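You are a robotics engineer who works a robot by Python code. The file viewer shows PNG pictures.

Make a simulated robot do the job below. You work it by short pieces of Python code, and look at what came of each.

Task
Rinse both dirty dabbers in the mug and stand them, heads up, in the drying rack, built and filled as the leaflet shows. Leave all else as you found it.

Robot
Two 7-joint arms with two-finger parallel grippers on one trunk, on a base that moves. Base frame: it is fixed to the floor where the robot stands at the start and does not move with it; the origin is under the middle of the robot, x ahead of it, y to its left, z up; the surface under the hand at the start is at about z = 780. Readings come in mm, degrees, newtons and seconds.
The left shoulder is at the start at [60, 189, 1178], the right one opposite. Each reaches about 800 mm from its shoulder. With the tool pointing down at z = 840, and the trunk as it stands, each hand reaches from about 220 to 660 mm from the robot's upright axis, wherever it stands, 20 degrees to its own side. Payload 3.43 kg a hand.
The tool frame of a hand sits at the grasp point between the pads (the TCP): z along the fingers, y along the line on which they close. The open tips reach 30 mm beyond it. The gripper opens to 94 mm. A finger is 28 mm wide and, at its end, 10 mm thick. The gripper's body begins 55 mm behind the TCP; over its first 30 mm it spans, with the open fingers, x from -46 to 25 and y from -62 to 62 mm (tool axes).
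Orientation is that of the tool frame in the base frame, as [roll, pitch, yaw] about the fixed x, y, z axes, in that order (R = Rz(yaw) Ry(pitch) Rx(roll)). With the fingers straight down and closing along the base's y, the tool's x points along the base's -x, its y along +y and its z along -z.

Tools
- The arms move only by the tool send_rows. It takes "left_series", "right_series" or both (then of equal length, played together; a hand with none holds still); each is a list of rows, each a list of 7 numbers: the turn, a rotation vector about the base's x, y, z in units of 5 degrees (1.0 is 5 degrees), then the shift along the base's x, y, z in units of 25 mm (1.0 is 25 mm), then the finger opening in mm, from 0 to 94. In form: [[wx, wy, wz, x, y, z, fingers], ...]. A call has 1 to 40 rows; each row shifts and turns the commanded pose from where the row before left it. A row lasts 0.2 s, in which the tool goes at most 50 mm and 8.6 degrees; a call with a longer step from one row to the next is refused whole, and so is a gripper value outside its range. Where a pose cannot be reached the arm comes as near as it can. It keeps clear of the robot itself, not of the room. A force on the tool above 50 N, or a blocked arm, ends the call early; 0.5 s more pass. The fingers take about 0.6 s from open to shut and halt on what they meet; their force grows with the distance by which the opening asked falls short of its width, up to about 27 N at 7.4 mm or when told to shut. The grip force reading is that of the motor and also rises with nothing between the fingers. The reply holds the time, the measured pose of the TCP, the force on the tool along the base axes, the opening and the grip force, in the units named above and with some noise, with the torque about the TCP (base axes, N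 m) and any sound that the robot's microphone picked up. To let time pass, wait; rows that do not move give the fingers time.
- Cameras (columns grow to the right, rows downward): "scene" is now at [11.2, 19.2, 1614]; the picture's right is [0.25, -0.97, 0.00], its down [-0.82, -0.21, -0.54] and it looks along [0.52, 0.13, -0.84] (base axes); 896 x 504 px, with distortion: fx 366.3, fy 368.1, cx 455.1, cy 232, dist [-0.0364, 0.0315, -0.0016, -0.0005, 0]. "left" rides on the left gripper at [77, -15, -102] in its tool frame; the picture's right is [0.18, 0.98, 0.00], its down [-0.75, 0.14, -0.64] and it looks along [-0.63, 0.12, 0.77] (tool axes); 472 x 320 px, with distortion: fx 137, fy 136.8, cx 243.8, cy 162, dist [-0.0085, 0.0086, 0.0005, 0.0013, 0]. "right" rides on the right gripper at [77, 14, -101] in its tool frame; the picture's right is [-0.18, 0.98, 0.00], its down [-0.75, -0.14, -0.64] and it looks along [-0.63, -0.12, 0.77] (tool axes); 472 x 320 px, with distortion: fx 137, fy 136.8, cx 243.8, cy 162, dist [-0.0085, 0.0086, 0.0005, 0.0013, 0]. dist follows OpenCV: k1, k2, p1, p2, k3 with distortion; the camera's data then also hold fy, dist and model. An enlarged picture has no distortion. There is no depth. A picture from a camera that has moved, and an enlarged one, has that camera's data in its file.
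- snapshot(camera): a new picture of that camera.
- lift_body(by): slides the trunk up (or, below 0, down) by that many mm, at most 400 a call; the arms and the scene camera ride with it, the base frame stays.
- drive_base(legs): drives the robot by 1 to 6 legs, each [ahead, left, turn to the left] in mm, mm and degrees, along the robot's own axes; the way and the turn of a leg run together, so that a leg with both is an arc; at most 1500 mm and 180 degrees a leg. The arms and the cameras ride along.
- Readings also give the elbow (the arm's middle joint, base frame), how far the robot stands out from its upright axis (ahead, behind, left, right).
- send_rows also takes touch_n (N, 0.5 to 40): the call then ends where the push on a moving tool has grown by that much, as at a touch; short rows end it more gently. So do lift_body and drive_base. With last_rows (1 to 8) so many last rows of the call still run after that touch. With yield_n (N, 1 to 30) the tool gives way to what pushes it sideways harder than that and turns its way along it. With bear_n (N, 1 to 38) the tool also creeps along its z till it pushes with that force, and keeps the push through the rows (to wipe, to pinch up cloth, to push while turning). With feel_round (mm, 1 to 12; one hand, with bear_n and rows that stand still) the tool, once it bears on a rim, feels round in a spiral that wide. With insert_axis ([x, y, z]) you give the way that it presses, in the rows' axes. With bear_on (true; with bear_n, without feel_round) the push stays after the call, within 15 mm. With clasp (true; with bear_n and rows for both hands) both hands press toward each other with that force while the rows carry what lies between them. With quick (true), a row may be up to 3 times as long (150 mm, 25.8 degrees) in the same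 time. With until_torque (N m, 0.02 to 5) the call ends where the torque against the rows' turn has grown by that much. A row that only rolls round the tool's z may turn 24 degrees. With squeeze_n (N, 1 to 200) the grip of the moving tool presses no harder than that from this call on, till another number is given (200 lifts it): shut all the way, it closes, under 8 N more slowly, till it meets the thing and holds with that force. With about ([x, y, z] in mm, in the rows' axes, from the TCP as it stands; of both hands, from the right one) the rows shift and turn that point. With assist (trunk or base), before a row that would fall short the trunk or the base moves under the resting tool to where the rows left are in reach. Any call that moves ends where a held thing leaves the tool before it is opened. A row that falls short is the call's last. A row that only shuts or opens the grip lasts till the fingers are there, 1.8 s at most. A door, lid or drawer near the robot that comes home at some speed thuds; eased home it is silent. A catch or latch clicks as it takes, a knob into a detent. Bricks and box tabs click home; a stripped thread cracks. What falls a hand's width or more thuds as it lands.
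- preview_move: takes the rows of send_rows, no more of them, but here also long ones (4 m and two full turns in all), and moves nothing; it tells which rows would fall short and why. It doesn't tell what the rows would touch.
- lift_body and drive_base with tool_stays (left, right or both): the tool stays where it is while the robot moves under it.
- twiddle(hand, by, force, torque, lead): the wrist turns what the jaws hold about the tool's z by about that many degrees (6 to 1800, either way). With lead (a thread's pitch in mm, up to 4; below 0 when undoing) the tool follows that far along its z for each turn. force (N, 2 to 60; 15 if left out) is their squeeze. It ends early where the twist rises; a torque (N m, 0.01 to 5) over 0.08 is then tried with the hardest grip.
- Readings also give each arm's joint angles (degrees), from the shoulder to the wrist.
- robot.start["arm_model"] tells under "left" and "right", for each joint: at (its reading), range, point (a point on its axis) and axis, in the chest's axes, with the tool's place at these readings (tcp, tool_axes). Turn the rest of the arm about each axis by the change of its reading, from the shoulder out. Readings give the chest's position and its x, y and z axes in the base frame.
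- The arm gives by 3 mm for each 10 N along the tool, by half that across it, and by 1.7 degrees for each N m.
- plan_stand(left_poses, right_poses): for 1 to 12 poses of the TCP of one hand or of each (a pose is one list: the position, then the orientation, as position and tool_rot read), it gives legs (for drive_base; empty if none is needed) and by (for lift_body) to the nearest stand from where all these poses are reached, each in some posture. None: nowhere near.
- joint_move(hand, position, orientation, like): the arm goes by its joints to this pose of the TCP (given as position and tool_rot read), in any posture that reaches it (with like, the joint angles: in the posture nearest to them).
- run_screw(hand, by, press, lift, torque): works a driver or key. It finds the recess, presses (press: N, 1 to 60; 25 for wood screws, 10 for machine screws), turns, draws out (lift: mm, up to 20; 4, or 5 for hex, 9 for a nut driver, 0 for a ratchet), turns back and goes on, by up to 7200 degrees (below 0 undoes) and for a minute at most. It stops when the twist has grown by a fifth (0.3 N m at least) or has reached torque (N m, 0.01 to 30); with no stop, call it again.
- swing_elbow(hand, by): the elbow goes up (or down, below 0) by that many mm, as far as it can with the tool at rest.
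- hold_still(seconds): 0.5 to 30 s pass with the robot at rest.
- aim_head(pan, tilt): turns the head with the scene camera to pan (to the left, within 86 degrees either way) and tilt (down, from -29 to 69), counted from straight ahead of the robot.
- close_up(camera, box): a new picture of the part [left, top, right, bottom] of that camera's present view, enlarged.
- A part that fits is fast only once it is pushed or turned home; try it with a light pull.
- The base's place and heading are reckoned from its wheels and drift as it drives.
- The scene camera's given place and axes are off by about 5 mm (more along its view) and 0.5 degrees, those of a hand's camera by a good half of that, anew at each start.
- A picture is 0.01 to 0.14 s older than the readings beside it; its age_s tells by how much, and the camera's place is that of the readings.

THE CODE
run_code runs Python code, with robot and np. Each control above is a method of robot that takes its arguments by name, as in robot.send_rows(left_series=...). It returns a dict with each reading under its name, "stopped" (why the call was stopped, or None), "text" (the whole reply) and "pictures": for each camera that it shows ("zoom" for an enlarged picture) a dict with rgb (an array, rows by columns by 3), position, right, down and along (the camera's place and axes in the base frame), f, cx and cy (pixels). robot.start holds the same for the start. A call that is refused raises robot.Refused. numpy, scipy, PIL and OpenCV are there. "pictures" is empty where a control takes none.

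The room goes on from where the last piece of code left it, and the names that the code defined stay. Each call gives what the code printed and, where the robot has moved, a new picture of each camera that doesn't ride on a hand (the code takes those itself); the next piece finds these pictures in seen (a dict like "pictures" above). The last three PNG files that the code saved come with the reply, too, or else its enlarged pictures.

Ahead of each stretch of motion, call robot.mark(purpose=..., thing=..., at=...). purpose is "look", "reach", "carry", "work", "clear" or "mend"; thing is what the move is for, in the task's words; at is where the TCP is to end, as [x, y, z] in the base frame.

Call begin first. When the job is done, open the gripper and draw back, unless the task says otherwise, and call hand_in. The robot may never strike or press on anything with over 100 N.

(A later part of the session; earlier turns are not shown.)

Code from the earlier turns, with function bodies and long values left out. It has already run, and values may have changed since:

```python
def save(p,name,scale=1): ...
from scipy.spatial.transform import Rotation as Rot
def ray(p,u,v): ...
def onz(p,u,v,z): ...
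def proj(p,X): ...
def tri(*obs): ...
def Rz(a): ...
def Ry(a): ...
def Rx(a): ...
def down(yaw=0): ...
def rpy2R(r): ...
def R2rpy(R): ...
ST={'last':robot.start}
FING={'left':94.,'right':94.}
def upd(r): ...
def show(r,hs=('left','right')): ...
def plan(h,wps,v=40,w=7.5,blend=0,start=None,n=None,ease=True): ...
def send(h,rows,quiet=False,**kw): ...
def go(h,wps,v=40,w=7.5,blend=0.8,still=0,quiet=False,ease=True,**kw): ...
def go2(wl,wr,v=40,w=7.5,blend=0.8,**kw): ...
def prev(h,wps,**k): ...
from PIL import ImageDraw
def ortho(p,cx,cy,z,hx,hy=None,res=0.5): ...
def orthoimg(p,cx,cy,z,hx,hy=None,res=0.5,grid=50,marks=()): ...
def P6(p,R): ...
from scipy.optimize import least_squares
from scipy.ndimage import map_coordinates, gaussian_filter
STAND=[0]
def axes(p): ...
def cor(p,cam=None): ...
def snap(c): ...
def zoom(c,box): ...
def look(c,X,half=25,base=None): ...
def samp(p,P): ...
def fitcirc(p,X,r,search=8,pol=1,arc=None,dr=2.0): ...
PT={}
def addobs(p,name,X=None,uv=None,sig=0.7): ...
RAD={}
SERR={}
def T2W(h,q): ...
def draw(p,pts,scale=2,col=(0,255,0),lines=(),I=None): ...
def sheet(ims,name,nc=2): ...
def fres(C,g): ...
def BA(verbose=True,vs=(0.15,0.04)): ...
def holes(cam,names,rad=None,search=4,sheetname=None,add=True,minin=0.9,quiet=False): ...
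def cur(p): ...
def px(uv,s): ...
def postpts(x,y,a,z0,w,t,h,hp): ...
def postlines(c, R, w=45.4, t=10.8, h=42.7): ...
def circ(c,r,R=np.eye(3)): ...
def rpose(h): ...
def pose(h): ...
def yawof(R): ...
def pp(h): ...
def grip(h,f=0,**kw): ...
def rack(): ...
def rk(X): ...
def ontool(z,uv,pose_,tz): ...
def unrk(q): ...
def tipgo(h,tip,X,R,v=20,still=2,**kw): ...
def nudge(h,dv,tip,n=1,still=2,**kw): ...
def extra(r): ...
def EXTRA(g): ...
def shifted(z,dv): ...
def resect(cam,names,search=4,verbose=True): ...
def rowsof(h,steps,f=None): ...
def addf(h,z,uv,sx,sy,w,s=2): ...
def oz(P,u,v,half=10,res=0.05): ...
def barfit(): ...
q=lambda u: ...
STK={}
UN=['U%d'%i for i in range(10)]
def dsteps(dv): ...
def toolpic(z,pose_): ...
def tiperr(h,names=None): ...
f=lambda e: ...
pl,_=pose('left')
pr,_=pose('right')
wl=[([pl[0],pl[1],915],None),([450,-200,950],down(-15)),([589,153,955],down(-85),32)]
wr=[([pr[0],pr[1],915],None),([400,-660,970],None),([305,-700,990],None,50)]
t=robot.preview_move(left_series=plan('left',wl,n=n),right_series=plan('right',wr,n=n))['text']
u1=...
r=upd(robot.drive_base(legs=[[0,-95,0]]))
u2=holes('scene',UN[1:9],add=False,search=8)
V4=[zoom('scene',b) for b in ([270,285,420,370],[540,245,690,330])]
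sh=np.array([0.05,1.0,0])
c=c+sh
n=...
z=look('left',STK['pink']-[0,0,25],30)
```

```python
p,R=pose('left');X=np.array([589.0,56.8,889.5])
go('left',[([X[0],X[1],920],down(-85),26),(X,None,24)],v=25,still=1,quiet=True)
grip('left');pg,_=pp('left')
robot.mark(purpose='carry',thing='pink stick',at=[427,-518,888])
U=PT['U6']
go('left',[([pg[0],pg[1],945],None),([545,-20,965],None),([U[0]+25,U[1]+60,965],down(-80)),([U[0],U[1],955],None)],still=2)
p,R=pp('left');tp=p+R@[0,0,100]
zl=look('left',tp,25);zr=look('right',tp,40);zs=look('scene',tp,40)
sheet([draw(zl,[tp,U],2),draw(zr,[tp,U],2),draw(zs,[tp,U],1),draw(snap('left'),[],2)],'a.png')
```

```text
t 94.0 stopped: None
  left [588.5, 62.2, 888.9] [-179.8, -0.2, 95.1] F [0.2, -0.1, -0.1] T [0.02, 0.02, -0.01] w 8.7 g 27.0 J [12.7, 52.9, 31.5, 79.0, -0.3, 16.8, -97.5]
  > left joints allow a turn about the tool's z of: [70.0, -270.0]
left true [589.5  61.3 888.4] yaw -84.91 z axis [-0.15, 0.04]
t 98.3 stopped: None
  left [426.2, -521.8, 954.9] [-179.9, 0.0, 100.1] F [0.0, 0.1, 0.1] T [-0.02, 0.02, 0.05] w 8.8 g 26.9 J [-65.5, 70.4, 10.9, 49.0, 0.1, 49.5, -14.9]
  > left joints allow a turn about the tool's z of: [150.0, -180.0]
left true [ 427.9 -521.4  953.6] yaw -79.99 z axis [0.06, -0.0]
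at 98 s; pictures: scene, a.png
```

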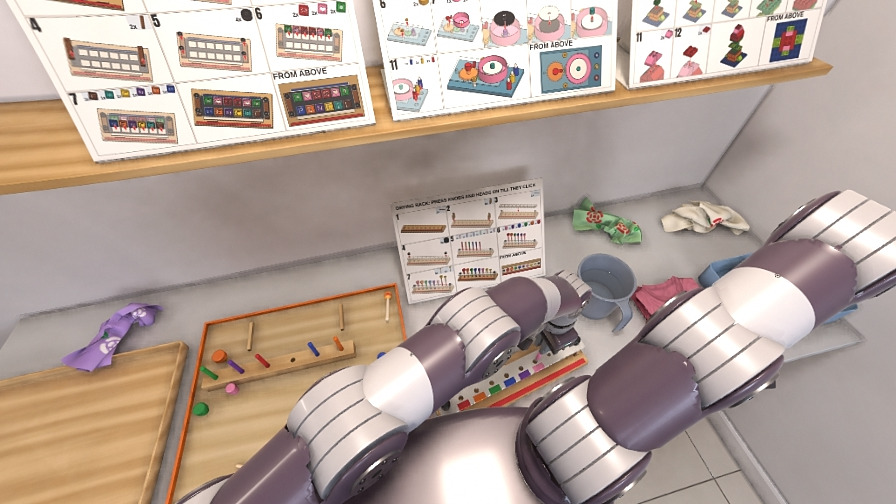

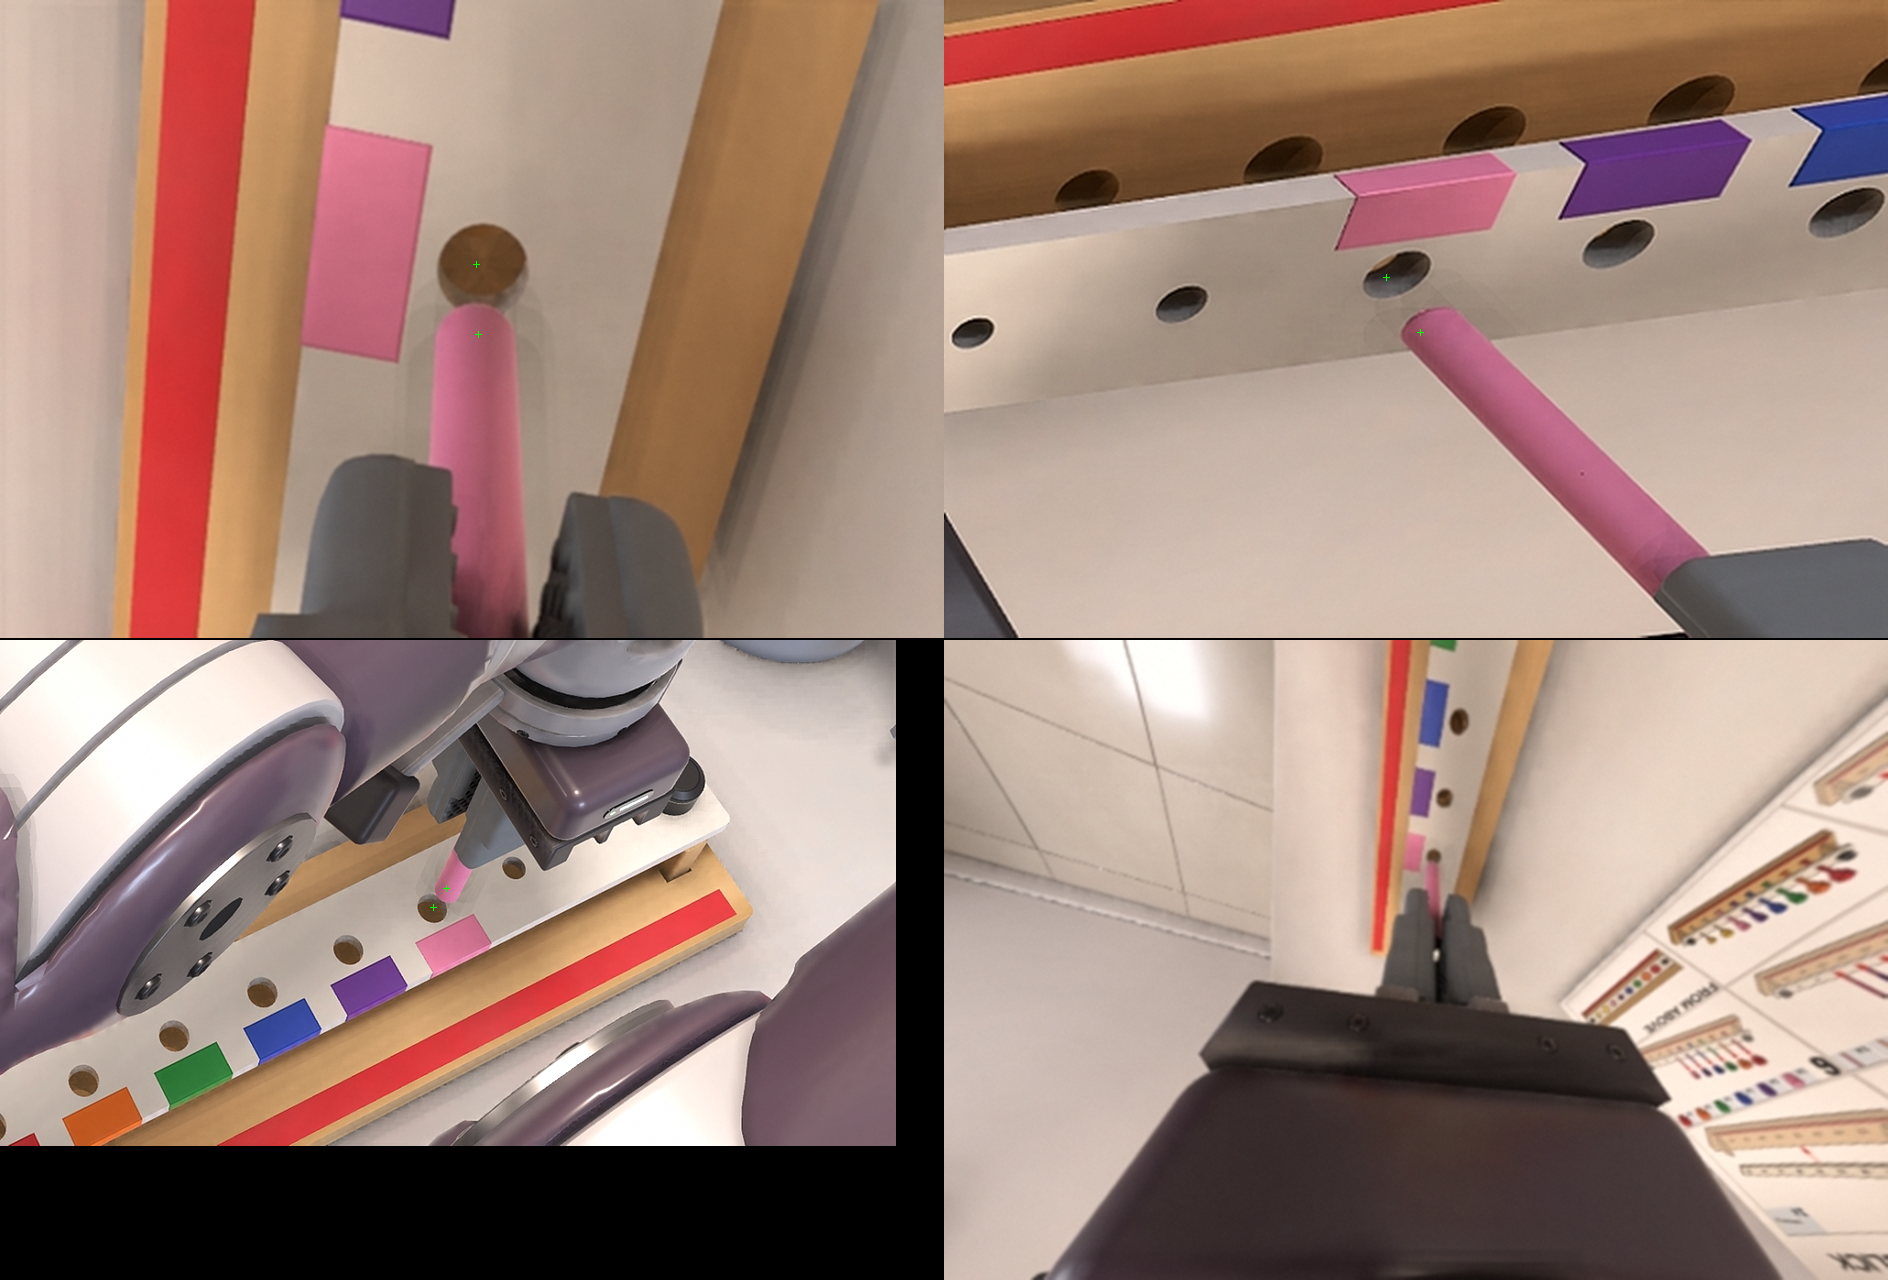

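```python
def rodmodel(o,X,a,r,L=25,ch=1.0):
    """silhouette points and outward normals of a rod's lower end; X centre of the end face, a axis toward the hand"""
    v=X-o;s=np.cross(a,v);s/=np.linalg.norm(s);n=np.cross(a,s);n*=np.sign(-n@v)
    P=[];N=[]
    for t in np.linspace(ch+1.5,L,10):
        for g in(-1,1): P.append(X+a*t+g*r*s);N.append(g*s)
    for an in np.radians(np.linspace(-70,70,19)):
        u=n*np.cos(an)+s*np.sin(an);P.append(X+a*ch+r*u);N.append(u)
    return np.array(P),np.array(N)
def edgefit(z,model,x0,grid,steps=(3,2,1.5)):
    """model(x)->points,normals (3D). fits x to colour edges"""
    im=gaussian_filter(z['rgb'].astype(float),(0.8,0.8,0))
    def S(uv): return np.stack([map_coordinates(im[...,k],[uv[...,1].ravel(),uv[...,0].ravel()],order=1,mode='nearest') for k in range(3)],-1).reshape(uv.shape[:-1]+(3,))
    def un(x):
        P,N=model(x);uv=proj(z,P);n=proj(z,P+N*0.2)-uv;return uv,n/np.linalg.norm(n,axis=1)[:,None]
    best=None
    for g in grid:
        uv,n=un(x0+g);i=S(uv-1.8*n);o=S(uv+1.8*n);sc=np.minimum(np.linalg.norm(o-i,axis=-1),60).mean()
        if best is None or sc>best[0]: best=(sc,x0+g)
    x=best[1]
    for k in steps:
        uv,n=un(x);t=np.arange(-k,k+.01,.1);pr=S(uv[:,None]+n[:,None]*t[None,:,None]);gd=np.linalg.norm(np.gradient(pr,axis=1),axis=-1);E=uv+n*t[gd.argmax(1)][:,None]
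        s=least_squares(lambda y:((un(y)[0]-E)*n).sum(1),x,loss='cauchy',f_scale=0.5);x=s.x
    return x,float(np.mean(abs(s.fun)<0.8)),un(x)[0]
def rodtip(h,X0,a,r,other='right',names=None,rng=5,L=22,ch=1.0,out='a.png'):
    obs=[];ims=[]
    for cam in (h,other):
        dv=resect(cam,names or UN[1:9],verbose=False);b=snap(cam);z=shifted(look(cam,X0-dv+a*8,22,b),dv);o=z['position']
        v=(X0-o)/np.linalg.norm(X0-o);e1=np.cross(a,v);e1/=np.linalg.norm(e1);e2=np.cross(v,e1)
        g=np.arange(-rng,rng+.01,.5);x,q,uv=edgefit(z,lambda x:rodmodel(o,X0+x[0]*e1+x[1]*e2,a,r,L,ch),np.zeros(2),[np.array([i,j]) for i in g for j in g])
        X=X0+x[0]*e1+x[1]*e2;obs.append((z,*proj(z,X)));I=draw(z,[X],1.5);dd=ImageDraw.Draw(I)
        for u,w in (uv+.5)*1.5-.5: dd.point((u,w),fill=(0,255,0));dd.point((u+1,w),fill=(0,255,0))
        ims.append(I);print('  ',cam,'dv',dv,'fit',np.round(x,1),'q %.2f'%q)
        if cam==h: ST['dv']=dv
    if out: sheet(ims,out)
    return tri(*obs)
p,R=pose('left');X,e=rodtip('left',p+R@[0,0,100],-R[:,2],5.0);print(X,e,'tip-hole',X-PT['U6'],'in tool',R.T@(X-p-ST['dv']))
```

```text
left dv [0. 0. 0.] fit [-0.4  0.8] q 0.90
   right dv [ 0.6 -1.5  0. ] fit [ 0.3 -1.3] q 0.79
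[ 427.5 -522.4  853. ] [0.5, 0.5] tip-hole [ 0.8 -3.9 14.9] in tool [ -0.8  -0.6 100.6]
at 98 s; pictures: a.png
```

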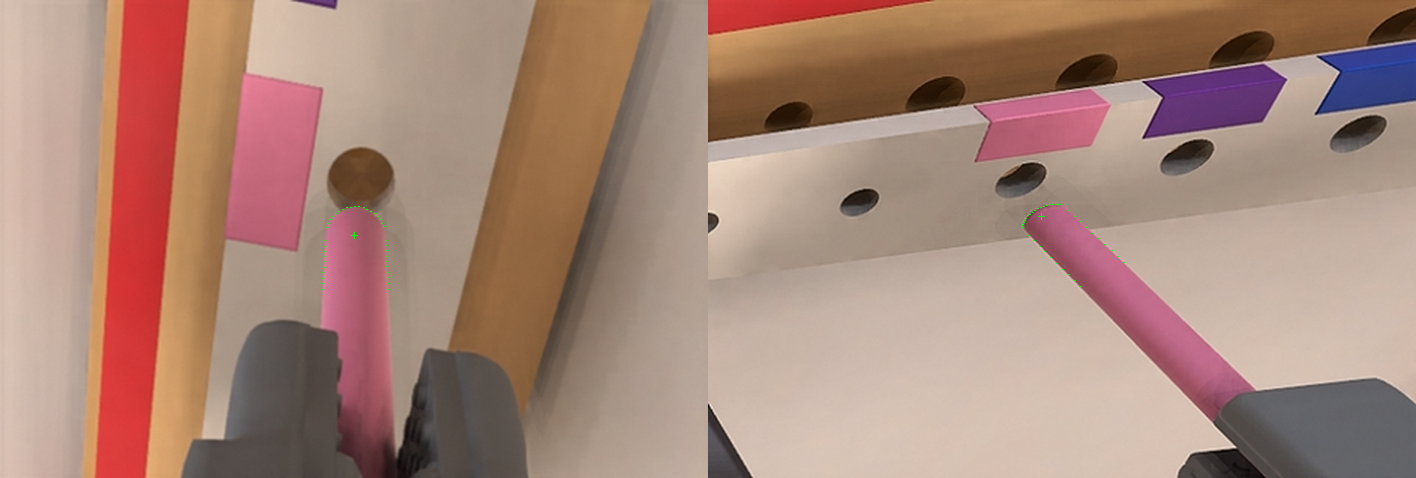

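```python
def fithole(z,X,r,rng=4):
    o=z['position'];a0=np.arctan2(o[1]-X[1],o[0]-X[0]);an=a0+np.radians(np.linspace(-80,80,33));U=np.stack([np.cos(an),np.sin(an),0*an],1)
    g=np.arange(-rng,rng+.01,.5);C=np.array([[X[0]+a,X[1]+b,X[2]] for a in g for b in g])
    i=samp(z,C[:,None]+U[None]*(r-.7)).mean(-1);ou=samp(z,C[:,None]+U[None]*(r+.7)).mean(-1)
    X=C[np.argmax(np.clip(ou-i,-60,60).mean(1))]
    for dr in(1.0,0.6):
        rr=np.arange(r-dr,r+dr+.001,0.04);pr=gaussian_filter(samp(z,X+U[:,None]*rr[None,:,None]).mean(-1),(0,3),mode='nearest');gd=np.gradient(pr,axis=1)
        E=(X+U*rr[gd.argmax(1)][:,None])[:,:2];s=least_squares(lambda a:np.linalg.norm(E-a,axis=1)-r,X[:2],loss='cauchy',f_scale=.15);X=np.array([*s.x,X[2]])
    return X,float(np.mean((abs(s.fun)<0.3)&(gd.max(1)>0.5)))
def resect(cam,names,search=4,verbose=True):
    b=snap(cam);H,W=b['rgb'].shape[:2];ob=[]
    for n in names:
        X=PT[n];uv=proj(b,X)
        if not(10<uv[0]<W-10 and 10<uv[1]<H-10) or (X-b['position'])@b['along']<0: continue
        if cam!='scene' and uv[1]>172 and 130<uv[0]<345: continue
        z=look(cam,X,15,b);C,inl=fithole(z,X,RAD[n],search)
        if inl>=.85: ob.append((n,X,(C-z['position'])/np.linalg.norm(C-z['position'])))
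    def f(x):
        Q=Rot.from_rotvec(np.radians(x[3:])).as_matrix();r=[]
        for n,X,u in ob:
            v=X-b['position']-x[:3];u=Q@u;r+=list((v-u*(v@u))/(0.05+0.0003*np.linalg.norm(v)))
        return np.array(r+list(x[:3]/1.0)+list(x[3:]/0.05))
    s=least_squares(f,np.zeros(6),loss='soft_l1',f_scale=2)
    ST['nres']=len(ob)
    if verbose or not ob: print(' resect',cam,[o[0] for o in ob],np.round(s.x,2).tolist(),'maxres %.1f'%abs(s.fun).max())
    return s.x[:3]
resect('left',UN[1:9]);resect('right',UN[1:9])
p,R=pose('left');X,e=rodtip('left',p+R@[0,0,100],-R[:,2],5.0);print(X,e,'tip-hole',X-PT['U6'],'in tool',R.T@(X-p-ST['dv']))
```

```text
resect left ['U4', 'U5', 'U6'] [-1.11, 0.88, 0.95, 0.0, 0.01, 0.0] maxres 1.1
 resect right ['U2', 'U3', 'U4', 'U5', 'U6', 'U7', 'U8'] [0.58, -1.51, 0.07, -0.0, -0.01, -0.01] maxres 1.5
   left dv [-1.1  0.9  0.9] fit [-1.2 -0. ] q 0.74
   right dv [ 0.6 -1.5  0.1] fit [ 0.3 -1.3] q 0.77
[ 427.  -522.2  852.9] [0.1, 0.1] tip-hole [ 0.3 -3.7 14.8] in tool [ -1.6  -0.2 101.7]
at 98 s; pictures: a.png
```

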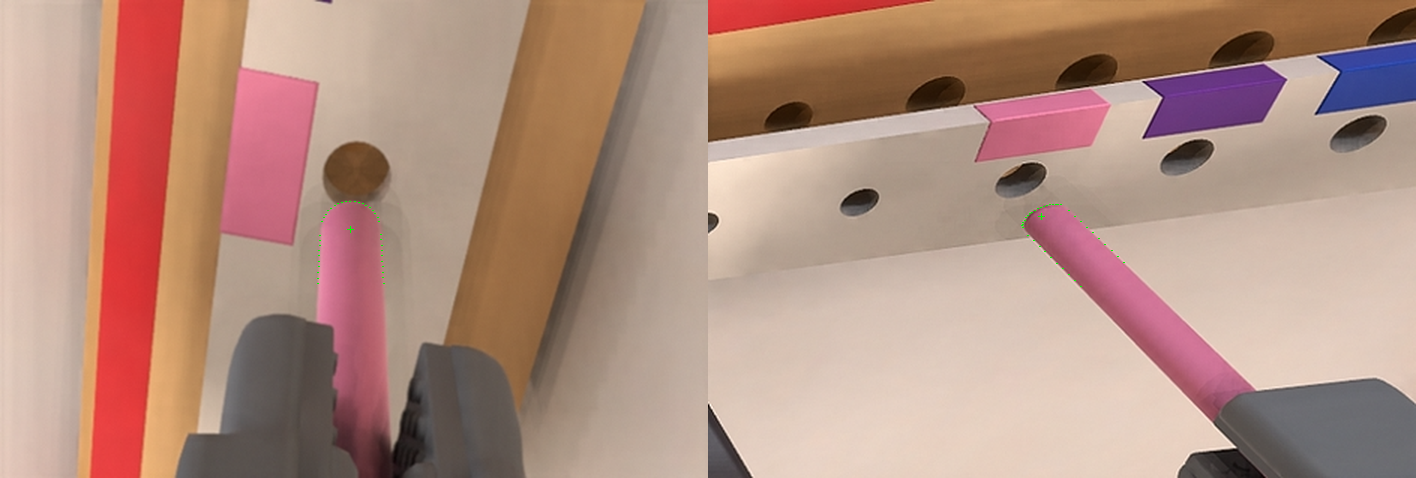

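```python
def measure(h,U,tz,r=5.0,other='right',**k):
    p,R=pose(h);X,e=rodtip(h,p+R@tz,-R[:,2],r,other,**k);t=R.T@(X-p-ST['dv']);print('tip-hole',X-PT[U],e,'in tool',t);return X-PT[U],t,max(e)
def insert_stick(h,U,e,t):
    send(h,rowsof(h,[([-e[0],-e[1],-(e[2]-3)*.6],1),([0,0,-(e[2]-3)*.4],1),([0,0,0],1)]),quiet=True)
    e,t,q=measure(h,U,t)
    if q>0.8 or np.hypot(*e[:2])>3.5: print('CHECK');return False
    st=[([-e[0]*.8,-e[1]*.8,-min(1,e[2]-1.5)],1)] if np.hypot(*e[:2])>0.5 else []
    z0=(pose(h)[0][2]+ST['dv'][2])
    r=send(h,rowsof(h,st+[([0,0,-6],2),([0,0,-50],10)]),touch_n=3.5,quiet=True)
    p=(pose(h)[0]+rpose(h)[0])/2;dep=z0-p[2]-e[2];print('depth below bar top %.1f'%dep,r['stopped'] is not None,r[h+'_wrist_force'],r[h+'_width'],[x for x in extra(r) if 'heard' in x])
    return 48<dep<54
ok=insert_stick('left','U6',X-PT['U6'],np.array([-1.6,-0.2,101.7]));print(ok)
save(look('right',PT['U6']-[0,0,10],45),'b.png',2)
```

```text
left dv [0.4 1.2 1. ] fit [ 0.9 -0.7] q 0.92
   right dv [ 0.5 -1.6  0.2] fit [ 0.3 -3. ] q 0.51
tip-hole [-0.7 -1.3  0. ] [0.7, 0.7] in tool [ -2.7  -0.4 106.4]
depth below bar top 53.9 False [0.2, -0.2, -1.0] 8.8 []
True
at 102 s; pictures: scene, a.png, b.png
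```

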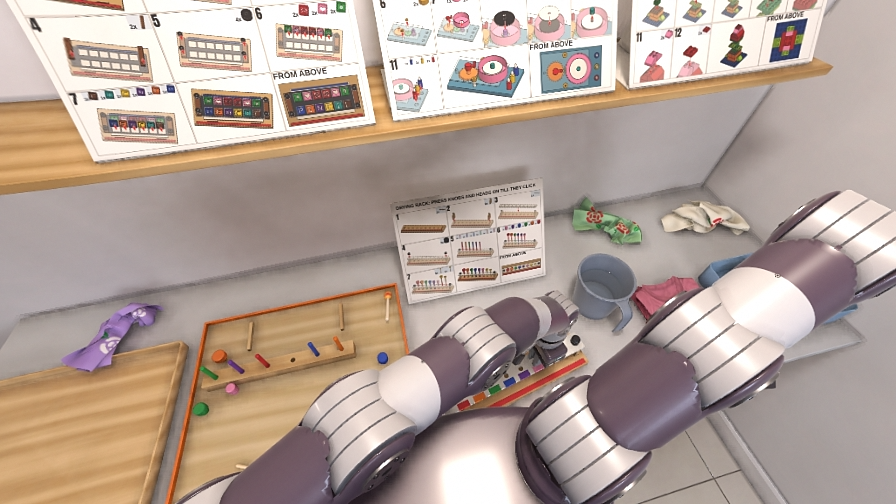

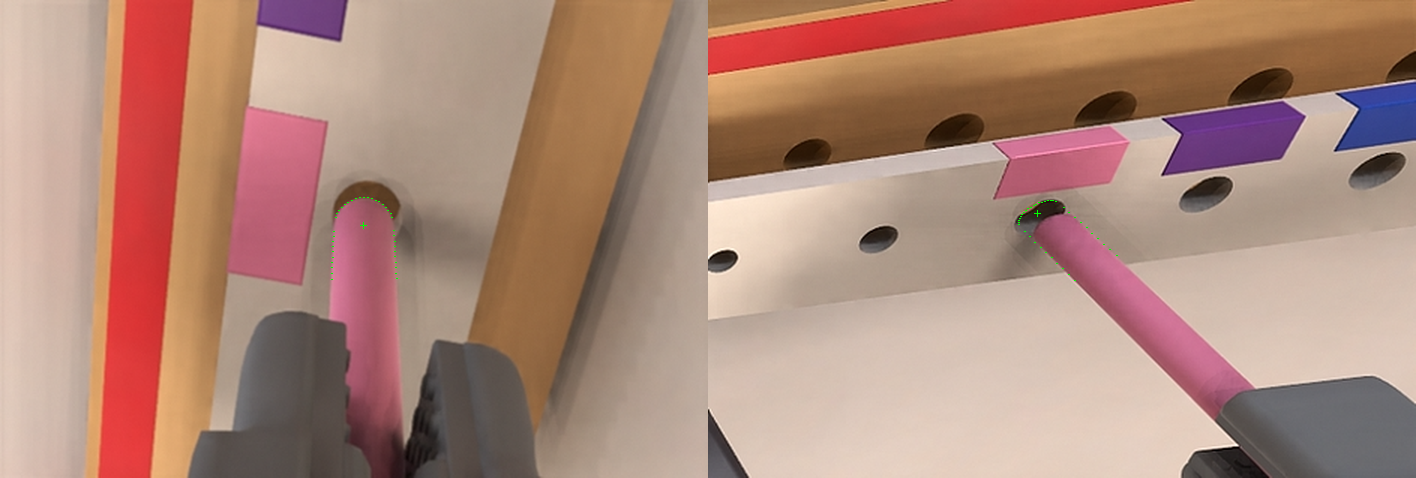

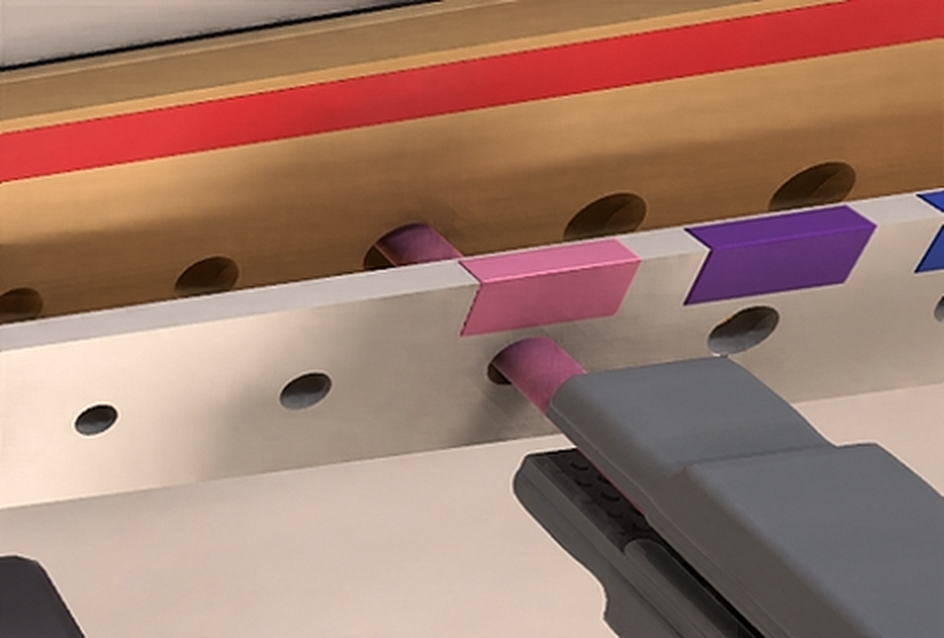

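```python
HOLD={'green':(589.9,239.7),'purple':(589.7,179.5),'red':(589.2,119.3),'pink':(589.1,59.4),'blue':(588.6,-0.7),'orange':(588.5,-60.7)}
def topfit(h,X,r,rng=5,far=True):
    z=look(h,X,14);o=z['position'];a0=np.arctan2(o[1]-X[1],o[0]-X[0])
    def model(x):
        P=np.array([X[0]+x[0],X[1]+x[1],X[2]]);an=a0+np.pi+np.radians(np.linspace(-90,90,25));U=np.stack([np.cos(an),np.sin(an),0*an],1)
        s=np.array([-np.sin(a0),np.cos(a0),0]);Q=[P+g*r*s-[0,0,t] for t in np.linspace(2,12,6) for g in(-1,1)];N=[g*s for t in range(6) for g in(-1,1)]
        return np.vstack([P+U*r,Q]),np.vstack([U,N])
    g=np.arange(-rng,rng+.01,.5);x,q,uv=edgefit(z,model,np.zeros(2),[np.array([i,j]) for i in g for j in g])
    I=draw(z,[],1.5);dd=ImageDraw.Draw(I)
    for u,w in (uv+.5)*1.5-.5: dd.ellipse([u-1,w-1,u+1,w+1],fill=(0,255,0))
    return np.array([X[0]+x[0],X[1]+x[1],X[2]]),q,I
def to_stick(k):
    h='left';p,R=pose(h);S=HOLD[k]
    robot.mark(purpose='clear',thing='stick in the rack',at=[float(p[0]),float(p[1]),925]);grip(h,26,quiet=True)
    robot.mark(purpose='reach',thing=k+' stick',at=[S[0],S[1],889])
    go(h,[([p[0],p[1],930],None,26),([p[0]+40,p[1]+70,945],None,30),([S[0]-10,S[1]-30,945],down(-85),30),([S[0],S[1],930],None,30)],still=1,quiet=True)
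    X,q,I=topfit(h,np.array([S[0],S[1],878.7]),5.0);print(k,'top',X,'d',X[:2]-S,'q',q);I.save('c.png');return X,q
def take_stick(k,X,U):
    h='left';p,R=pose(h)
    send(h,rowsof(h,[([X[0]-p[0],X[1]-p[1],-12],1),([0,0,889.5-p[2]+12],2),([0,0,0],1)],24),quiet=True)
    r=grip(h,quiet=True);print('grip',r['left_width'],r['left_wrist_force']);pg,_=pose(h)
    if not 7.5<r['left_width']<10.5: return None
    robot.mark(purpose='carry',thing=k+' stick',at=[float(PT[U][0]),float(PT[U][1]),889]);P=PT[U]
    go(h,[([pg[0],pg[1],945],None),([545,pg[1]-60,965],None),([P[0]+35,P[1]+55,968],down(-80)),([P[0],P[1]+2,955],None)],still=2,quiet=True)
    return measure(h,U,np.array([-1,0,101.7]),names=FREE)
def insert_stick(h,U,e,t,depth=51):
    send(h,rowsof(h,[([-e[0],-e[1],-(e[2]-3)*.6],1),([0,0,-(e[2]-3)*.4],1),([0,0,0],1)]),quiet=True)
    dv=resect(h,FREE,verbose=False);p,R=pose(h);e=p+dv+R@t-PT[U];print('second check',e,'holes',ST['nres'])
    if ST['nres']==0 or np.hypot(*e[:2])>3.5: print('CHECK');return False
    st=[([-e[0]*.8,-e[1]*.8,-0.5],1)] if np.hypot(*e[:2])>0.5 else []
    z0=p[2]+dv[2]
    r=send(h,rowsof(h,st+[([0,0,-6],2),([0,0,-(depth+e[2]-6+1)],10)]),touch_n=3.5,quiet=True)
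    p=(pose(h)[0]+rpose(h)[0])/2;dep=z0-p[2]-e[2];print('depth below bar top %.1f'%dep,r['stopped'] is not None,r[h+'_wrist_force'],r[h+'_width'],[x for x in extra(r) if 'heard' in x])
    return depth-3.5<dep<depth+3
FREE=['U1','U2','U3','U4','U5','U7','U8']
X,q=to_stick('purple')
if q>0.7 and np.hypot(*(X[:2]-HOLD['purple']))<4: m=take_stick('purple',X,'U5')
```

```text
purple top [589.1 177.7 878.7] d [-0.6 -1.8] q 0.9459459459459459
grip 8.8 [0.5, -0.1, -0.1]
   left dv [-0.5 -0.3 -0.2] fit [-0.1 -3.9] q 0.82
   right dv [ 0.7 -1.9  0.1] fit [ 2.5 -1.5] q 0.90
tip-hole [ 0.3  2.9 16.8] [0.0, 0.0] in tool [  2.3  -0.2 104.5]
at 114 s; pictures: scene, c.png, a.png
```

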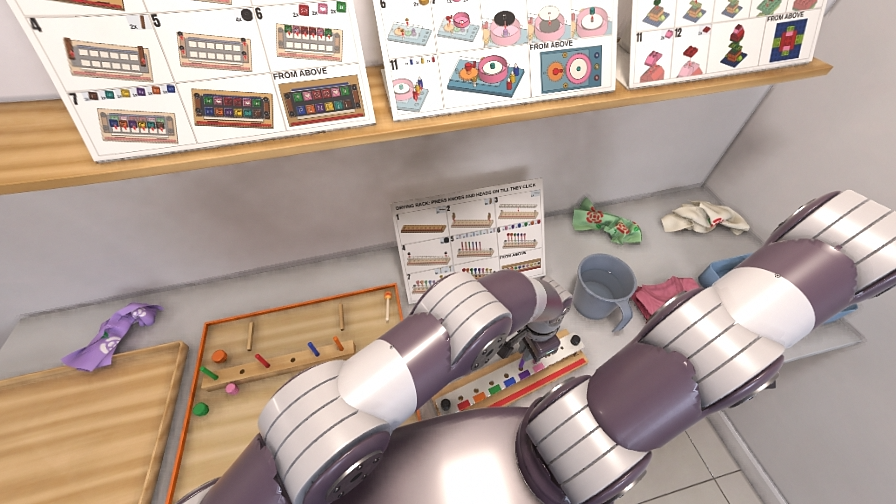

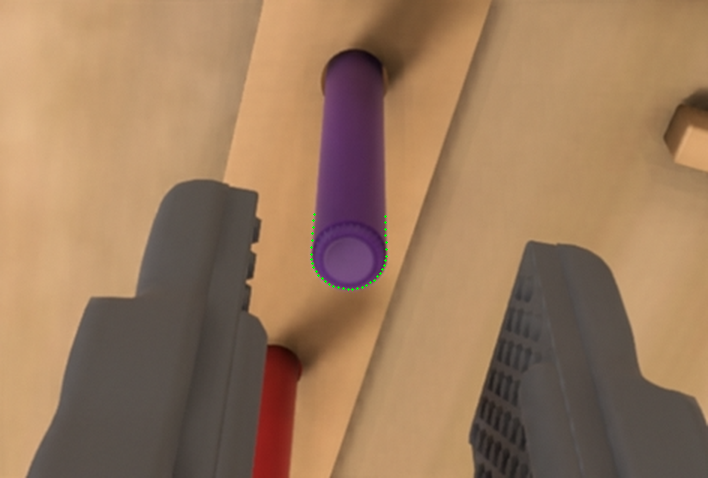

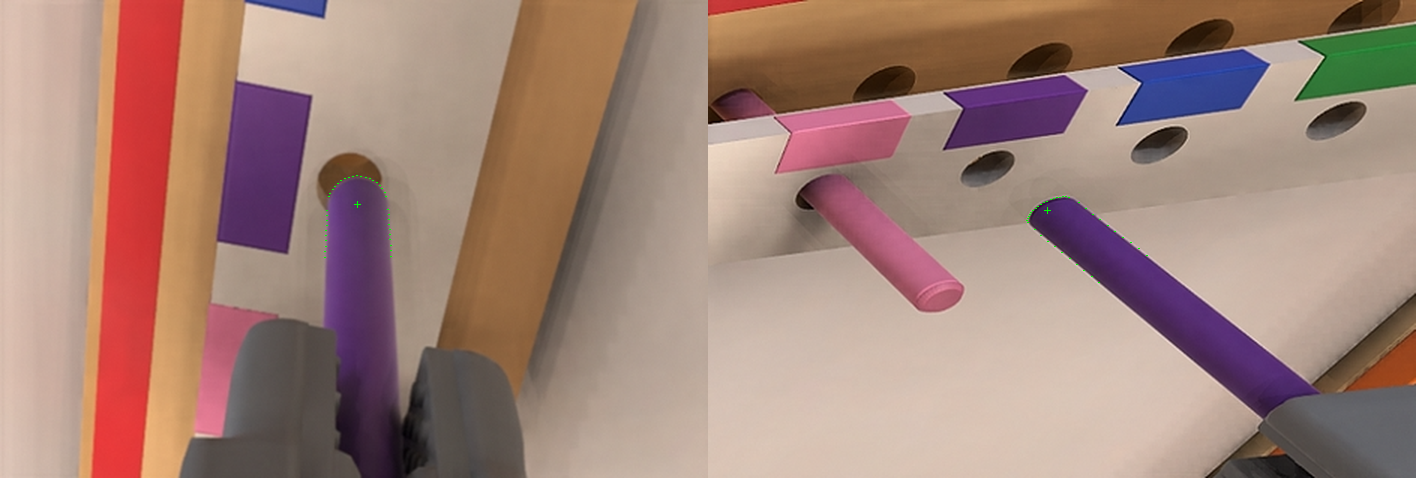

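```python
ok=insert_stick('left','U5',m[0],m[1]);save(look('right',PT['U5']-[0,0,10],45),'b.png',1.5)
if ok:
    FREE.remove('U5');X,q=to_stick('blue')
    if q>0.7 and np.hypot(*(X[:2]-HOLD['blue']))<4: m=take_stick('blue',X,'U4')
```

```text
second check [-0.8  0.8  3.6] holes 3
depth below bar top 51.3 True [-0.3, -0.7, 0.1] 8.9 []
blue top [588.4  -1.4 878.7] d [-0.2 -0.7] q 0.972972972972973
grip 8.8 [-0.1, 0.2, 0.0]
   left dv [0.1 0.2 0.4] fit [ 0.6 -2.3] q 0.87
   right dv [ 0.1 -2.2  0. ] fit [1.8 2.4] q 0.79
tip-hole [ 1.3  4.1 16.9] [0.0, 0.0] in tool [  1.9  -0.2 100.7]
at 129 s; pictures: scene, b.png, c.png, a.png
```

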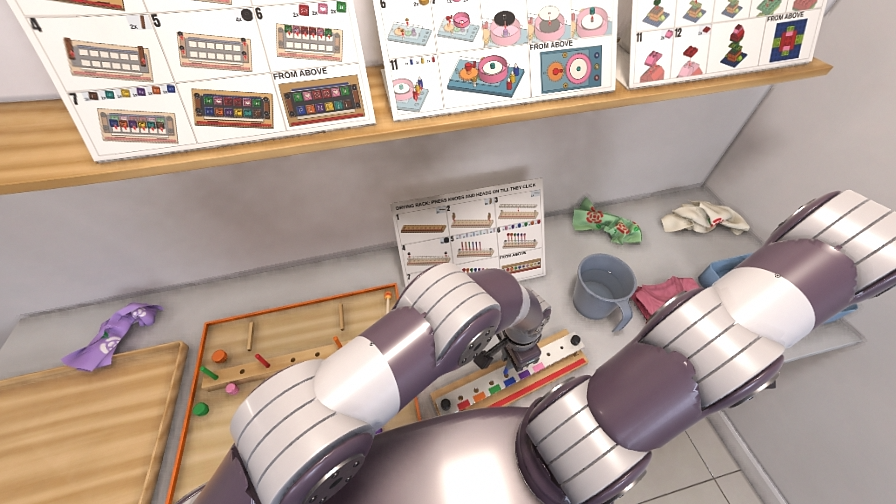

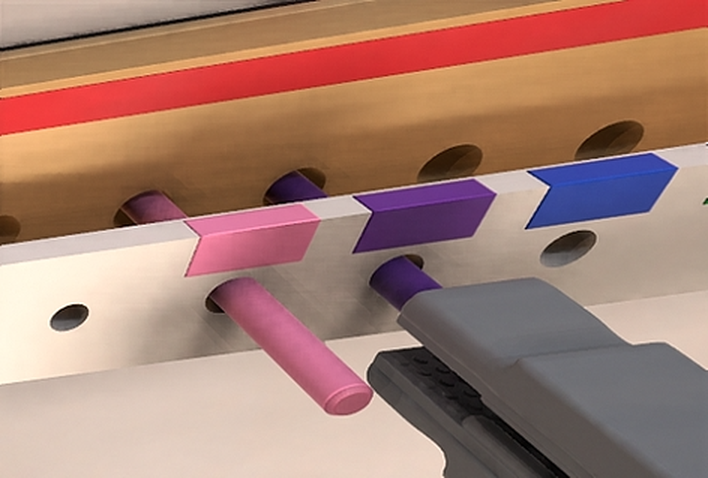

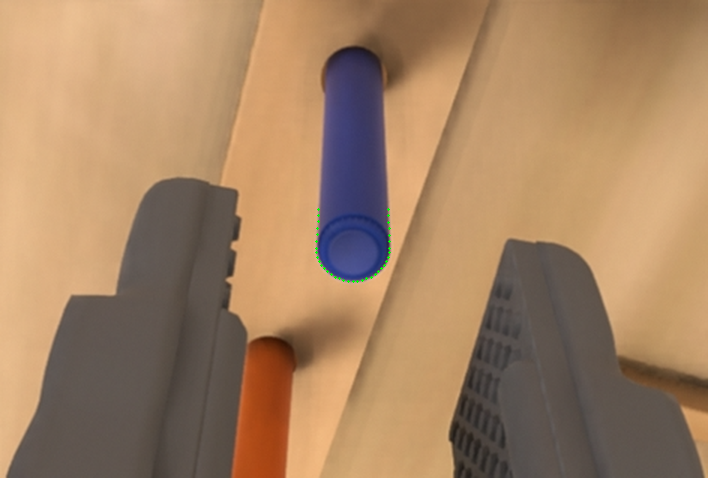

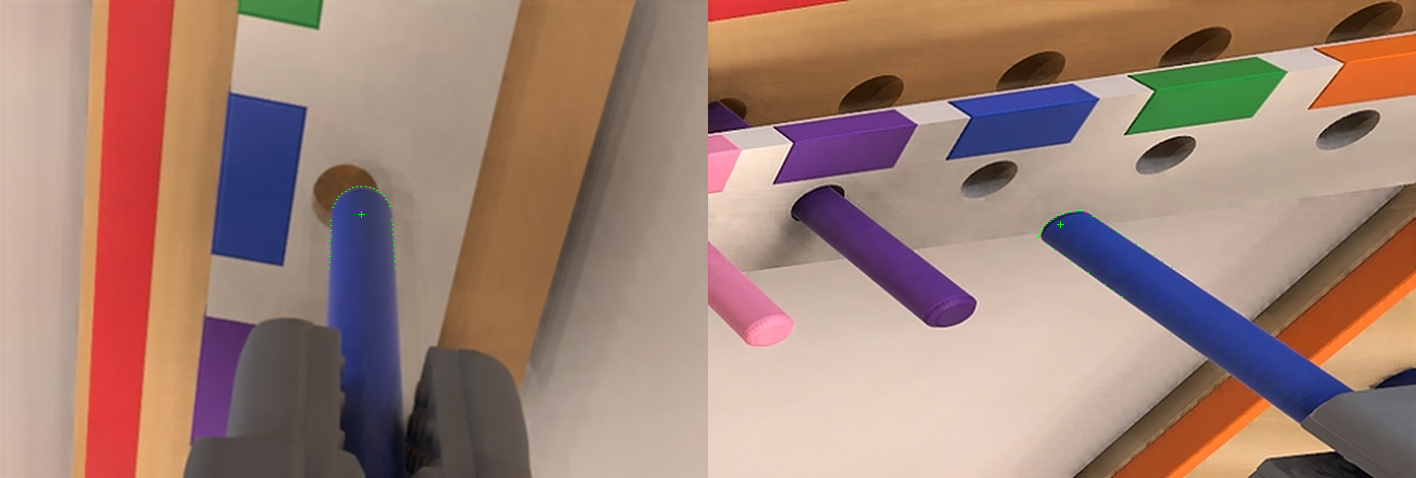

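```python
ok=insert_stick('left','U4',m[0],m[1]);save(look('right',PT['U4']-[0,0,10],45),'b.png',1.5)
if ok:
    FREE.remove('U4');X,q=to_stick('green')
    if q>0.7 and np.hypot(*(X[:2]-HOLD['green']))<4: m=take_stick('green',X,'U3')
```

```text
second check [-1.   0.3  3. ] holes 3
depth below bar top 51.5 False [-0.1, 1.0, 1.2] 8.9 []
green top [590.9 237.5 878.7] d [ 1.  -2.2] q 1.0
grip 8.5 [0.3, 0.6, 0.0]
   left dv [-1.5  0.4  2.8] fit [-0.2 -5. ] q 0.87
   right dv [ 0.1 -1.6  0.1] fit [4.6 1.5] q 0.62
tip-hole [-2.1  7.1 16.7] [0.3, 0.3] in tool [  3.7  -0.2 104.6]
at 145 s; pictures: scene, b.png, c.png, a.png
```

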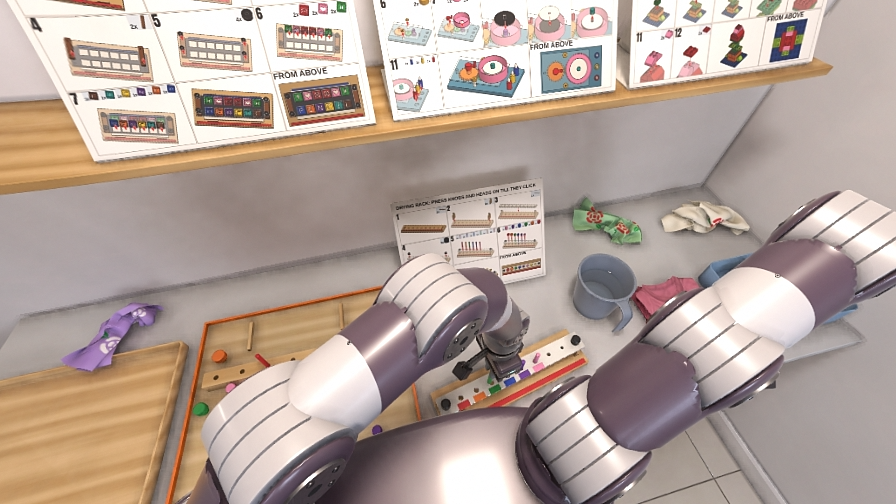

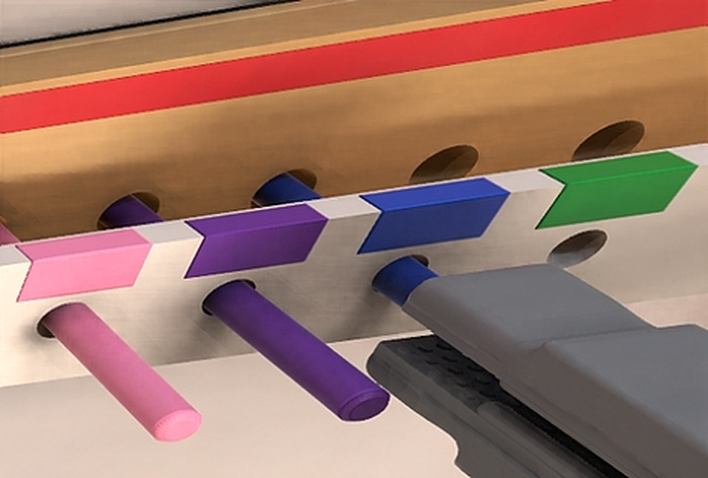

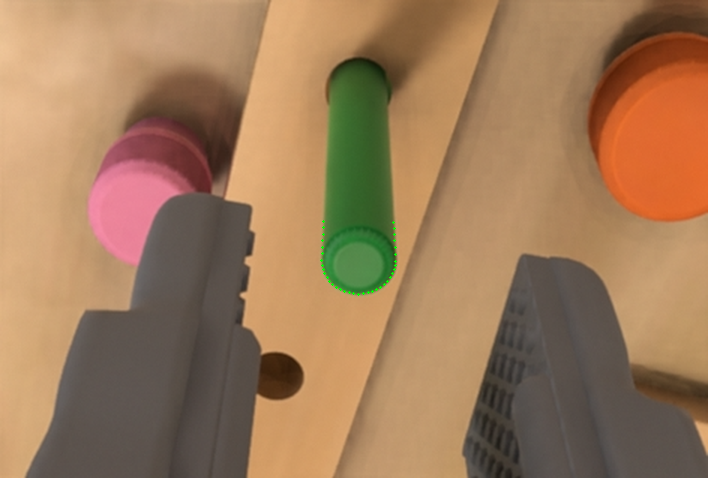

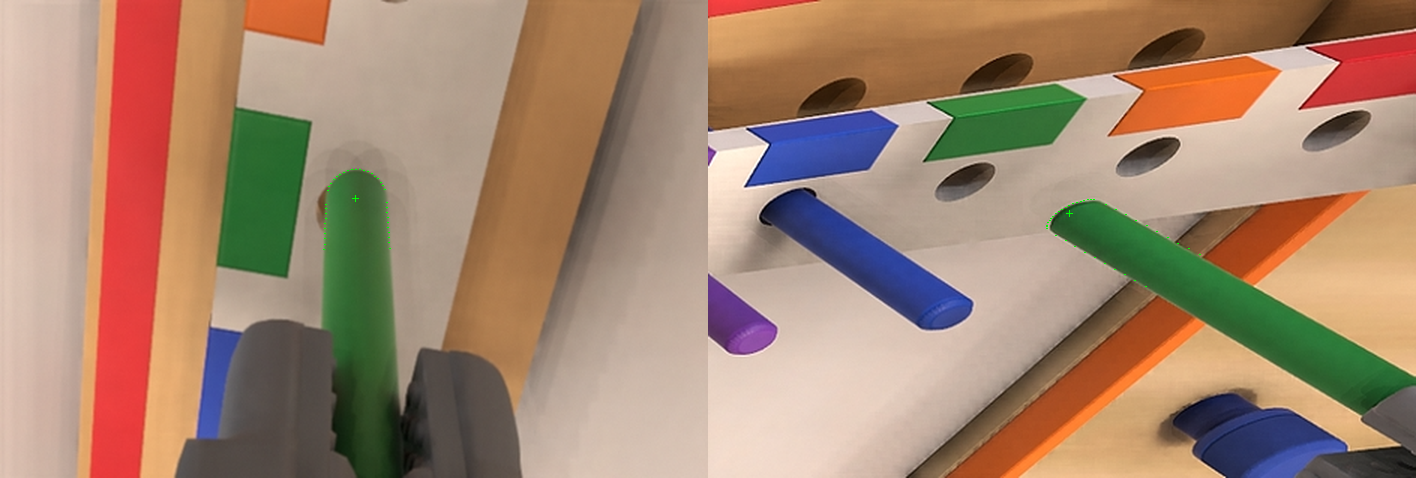

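```python
def take_stick(k,X,U):
    h='left';p,R=pose(h)
    send(h,rowsof(h,[([X[0]-p[0],X[1]+1-p[1],-12],1),([0,0,888.5-p[2]+12],2),([0,0,0],1)],24),quiet=True)
    r=grip(h,quiet=True);print('grip',r['left_width'],r['left_wrist_force']);pg,_=pose(h)
    if not 7.5<r['left_width']<10.5: return None
    robot.mark(purpose='carry',thing=k+' stick',at=[float(PT[U][0]),float(PT[U][1]),889]);P=PT[U]
    go(h,[([pg[0],pg[1],945],None),([545,pg[1]-60,965],None),([P[0]+45,P[1]+35,968],down(-80)),([P[0],P[1]-2,954],None)],still=2,quiet=True)
    return measure(h,U,np.array([1,0,102]),names=FREE)
ok=insert_stick('left','U3',m[0],m[1]);save(look('right',PT['U3']-[0,0,10],45),'b.png',1.5)
if ok:
    FREE.remove('U3');X,q=to_stick('orange')
    if q>0.6 and np.hypot(*(X[:2]-HOLD['orange']))<4: m=take_stick('orange',X,'U2')
```

```text
second check [-0.2 -0.4 -0.7] holes 3
depth below bar top 51.1 False [-0.4, -0.5, -0.4] 8.6 []
orange top [588.1 -60.6 878.7] d [-0.4  0.1] q 1.0
grip 8.6 [-0.3, -0.4, 0.2]
   left dv [-1.4 -0.2 -0.3] fit [-2.2  2.8] q 0.85
   right dv [-0.1 -2.1  0.3] fit [-0.8 -1.8] q 0.74
tip-hole [-0.3 -4.1 15. ] [0.1, 0.1] in tool [ -2.5   0.  101.8]
at 157 s; pictures: scene, b.png, c.png, a.png
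```

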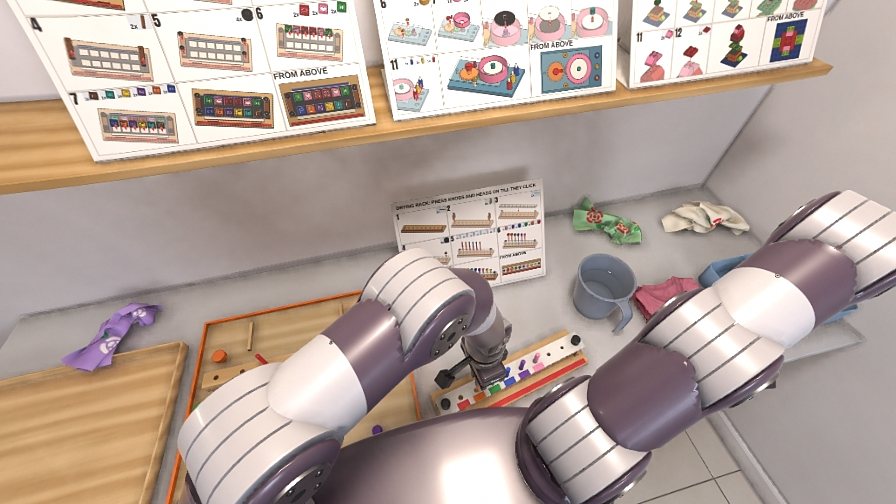

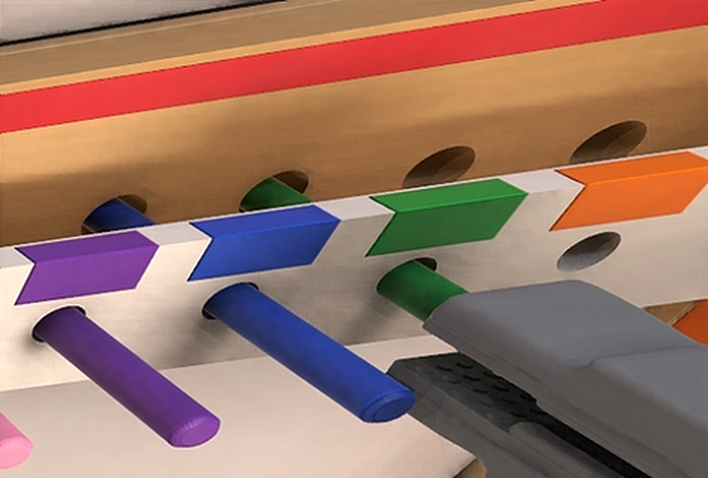

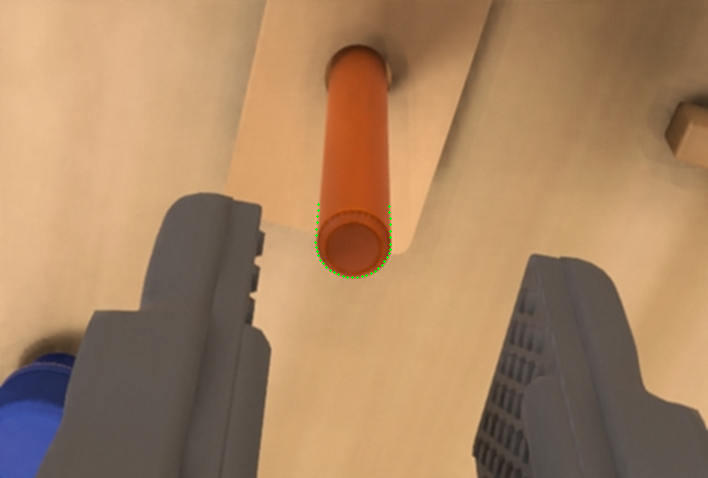

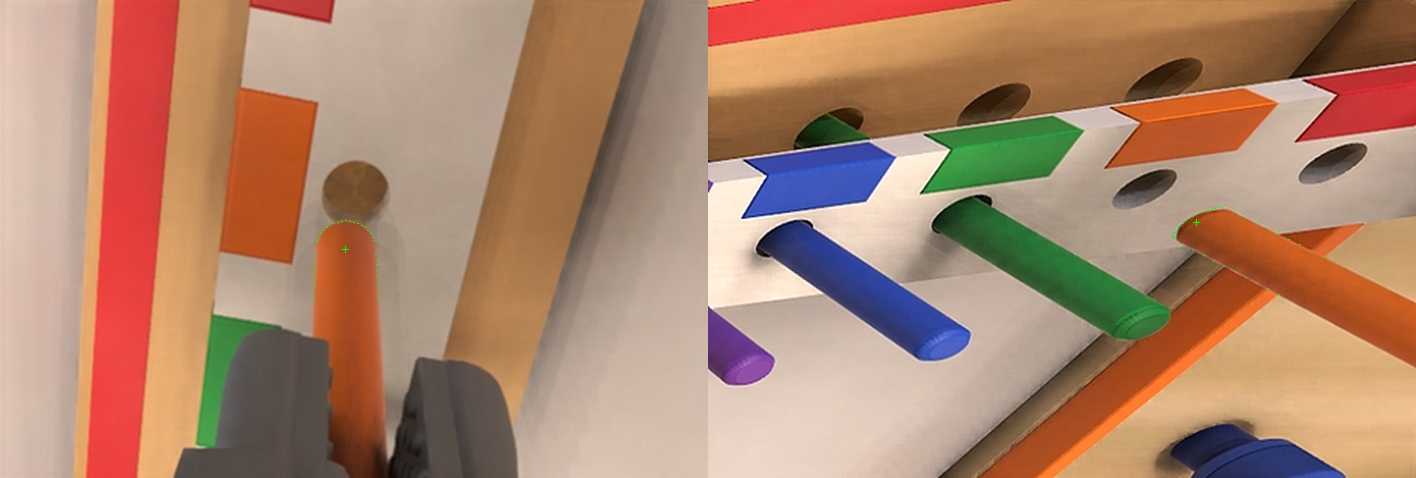

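```python
ok=insert_stick('left','U2',m[0],m[1]);save(look('right',PT['U2']-[0,0,10],45),'b.png',1.5)
if ok:
    FREE.remove('U2');X,q=to_stick('red')
    if q>0.6 and np.hypot(*(X[:2]-HOLD['red']))<4: m=take_stick('red',X,'U1')
```

```text
second check [-0.3 -1.1  0.9] holes 2
depth below bar top 50.3 False [0.0, -0.6, -0.8] 8.7 []
red top [588.1 118.4 878.7] d [-1.1 -0.9] q 0.9459459459459459
grip 8.5 [-1.0, 0.2, 0.1]
   left dv [-0.2 -0.3  0.1] fit [-0.8  2.5] q 0.85
   right dv [ 0.3 -1.5 -0.2] fit [-0.5  1.2] q 0.54
tip-hole [ 1.3 -1.6 14. ] [0.1, 0.1] in tool [-0.6 -0.2 99.8]
at 170 s; pictures: scene, b.png, c.png, a.png
```

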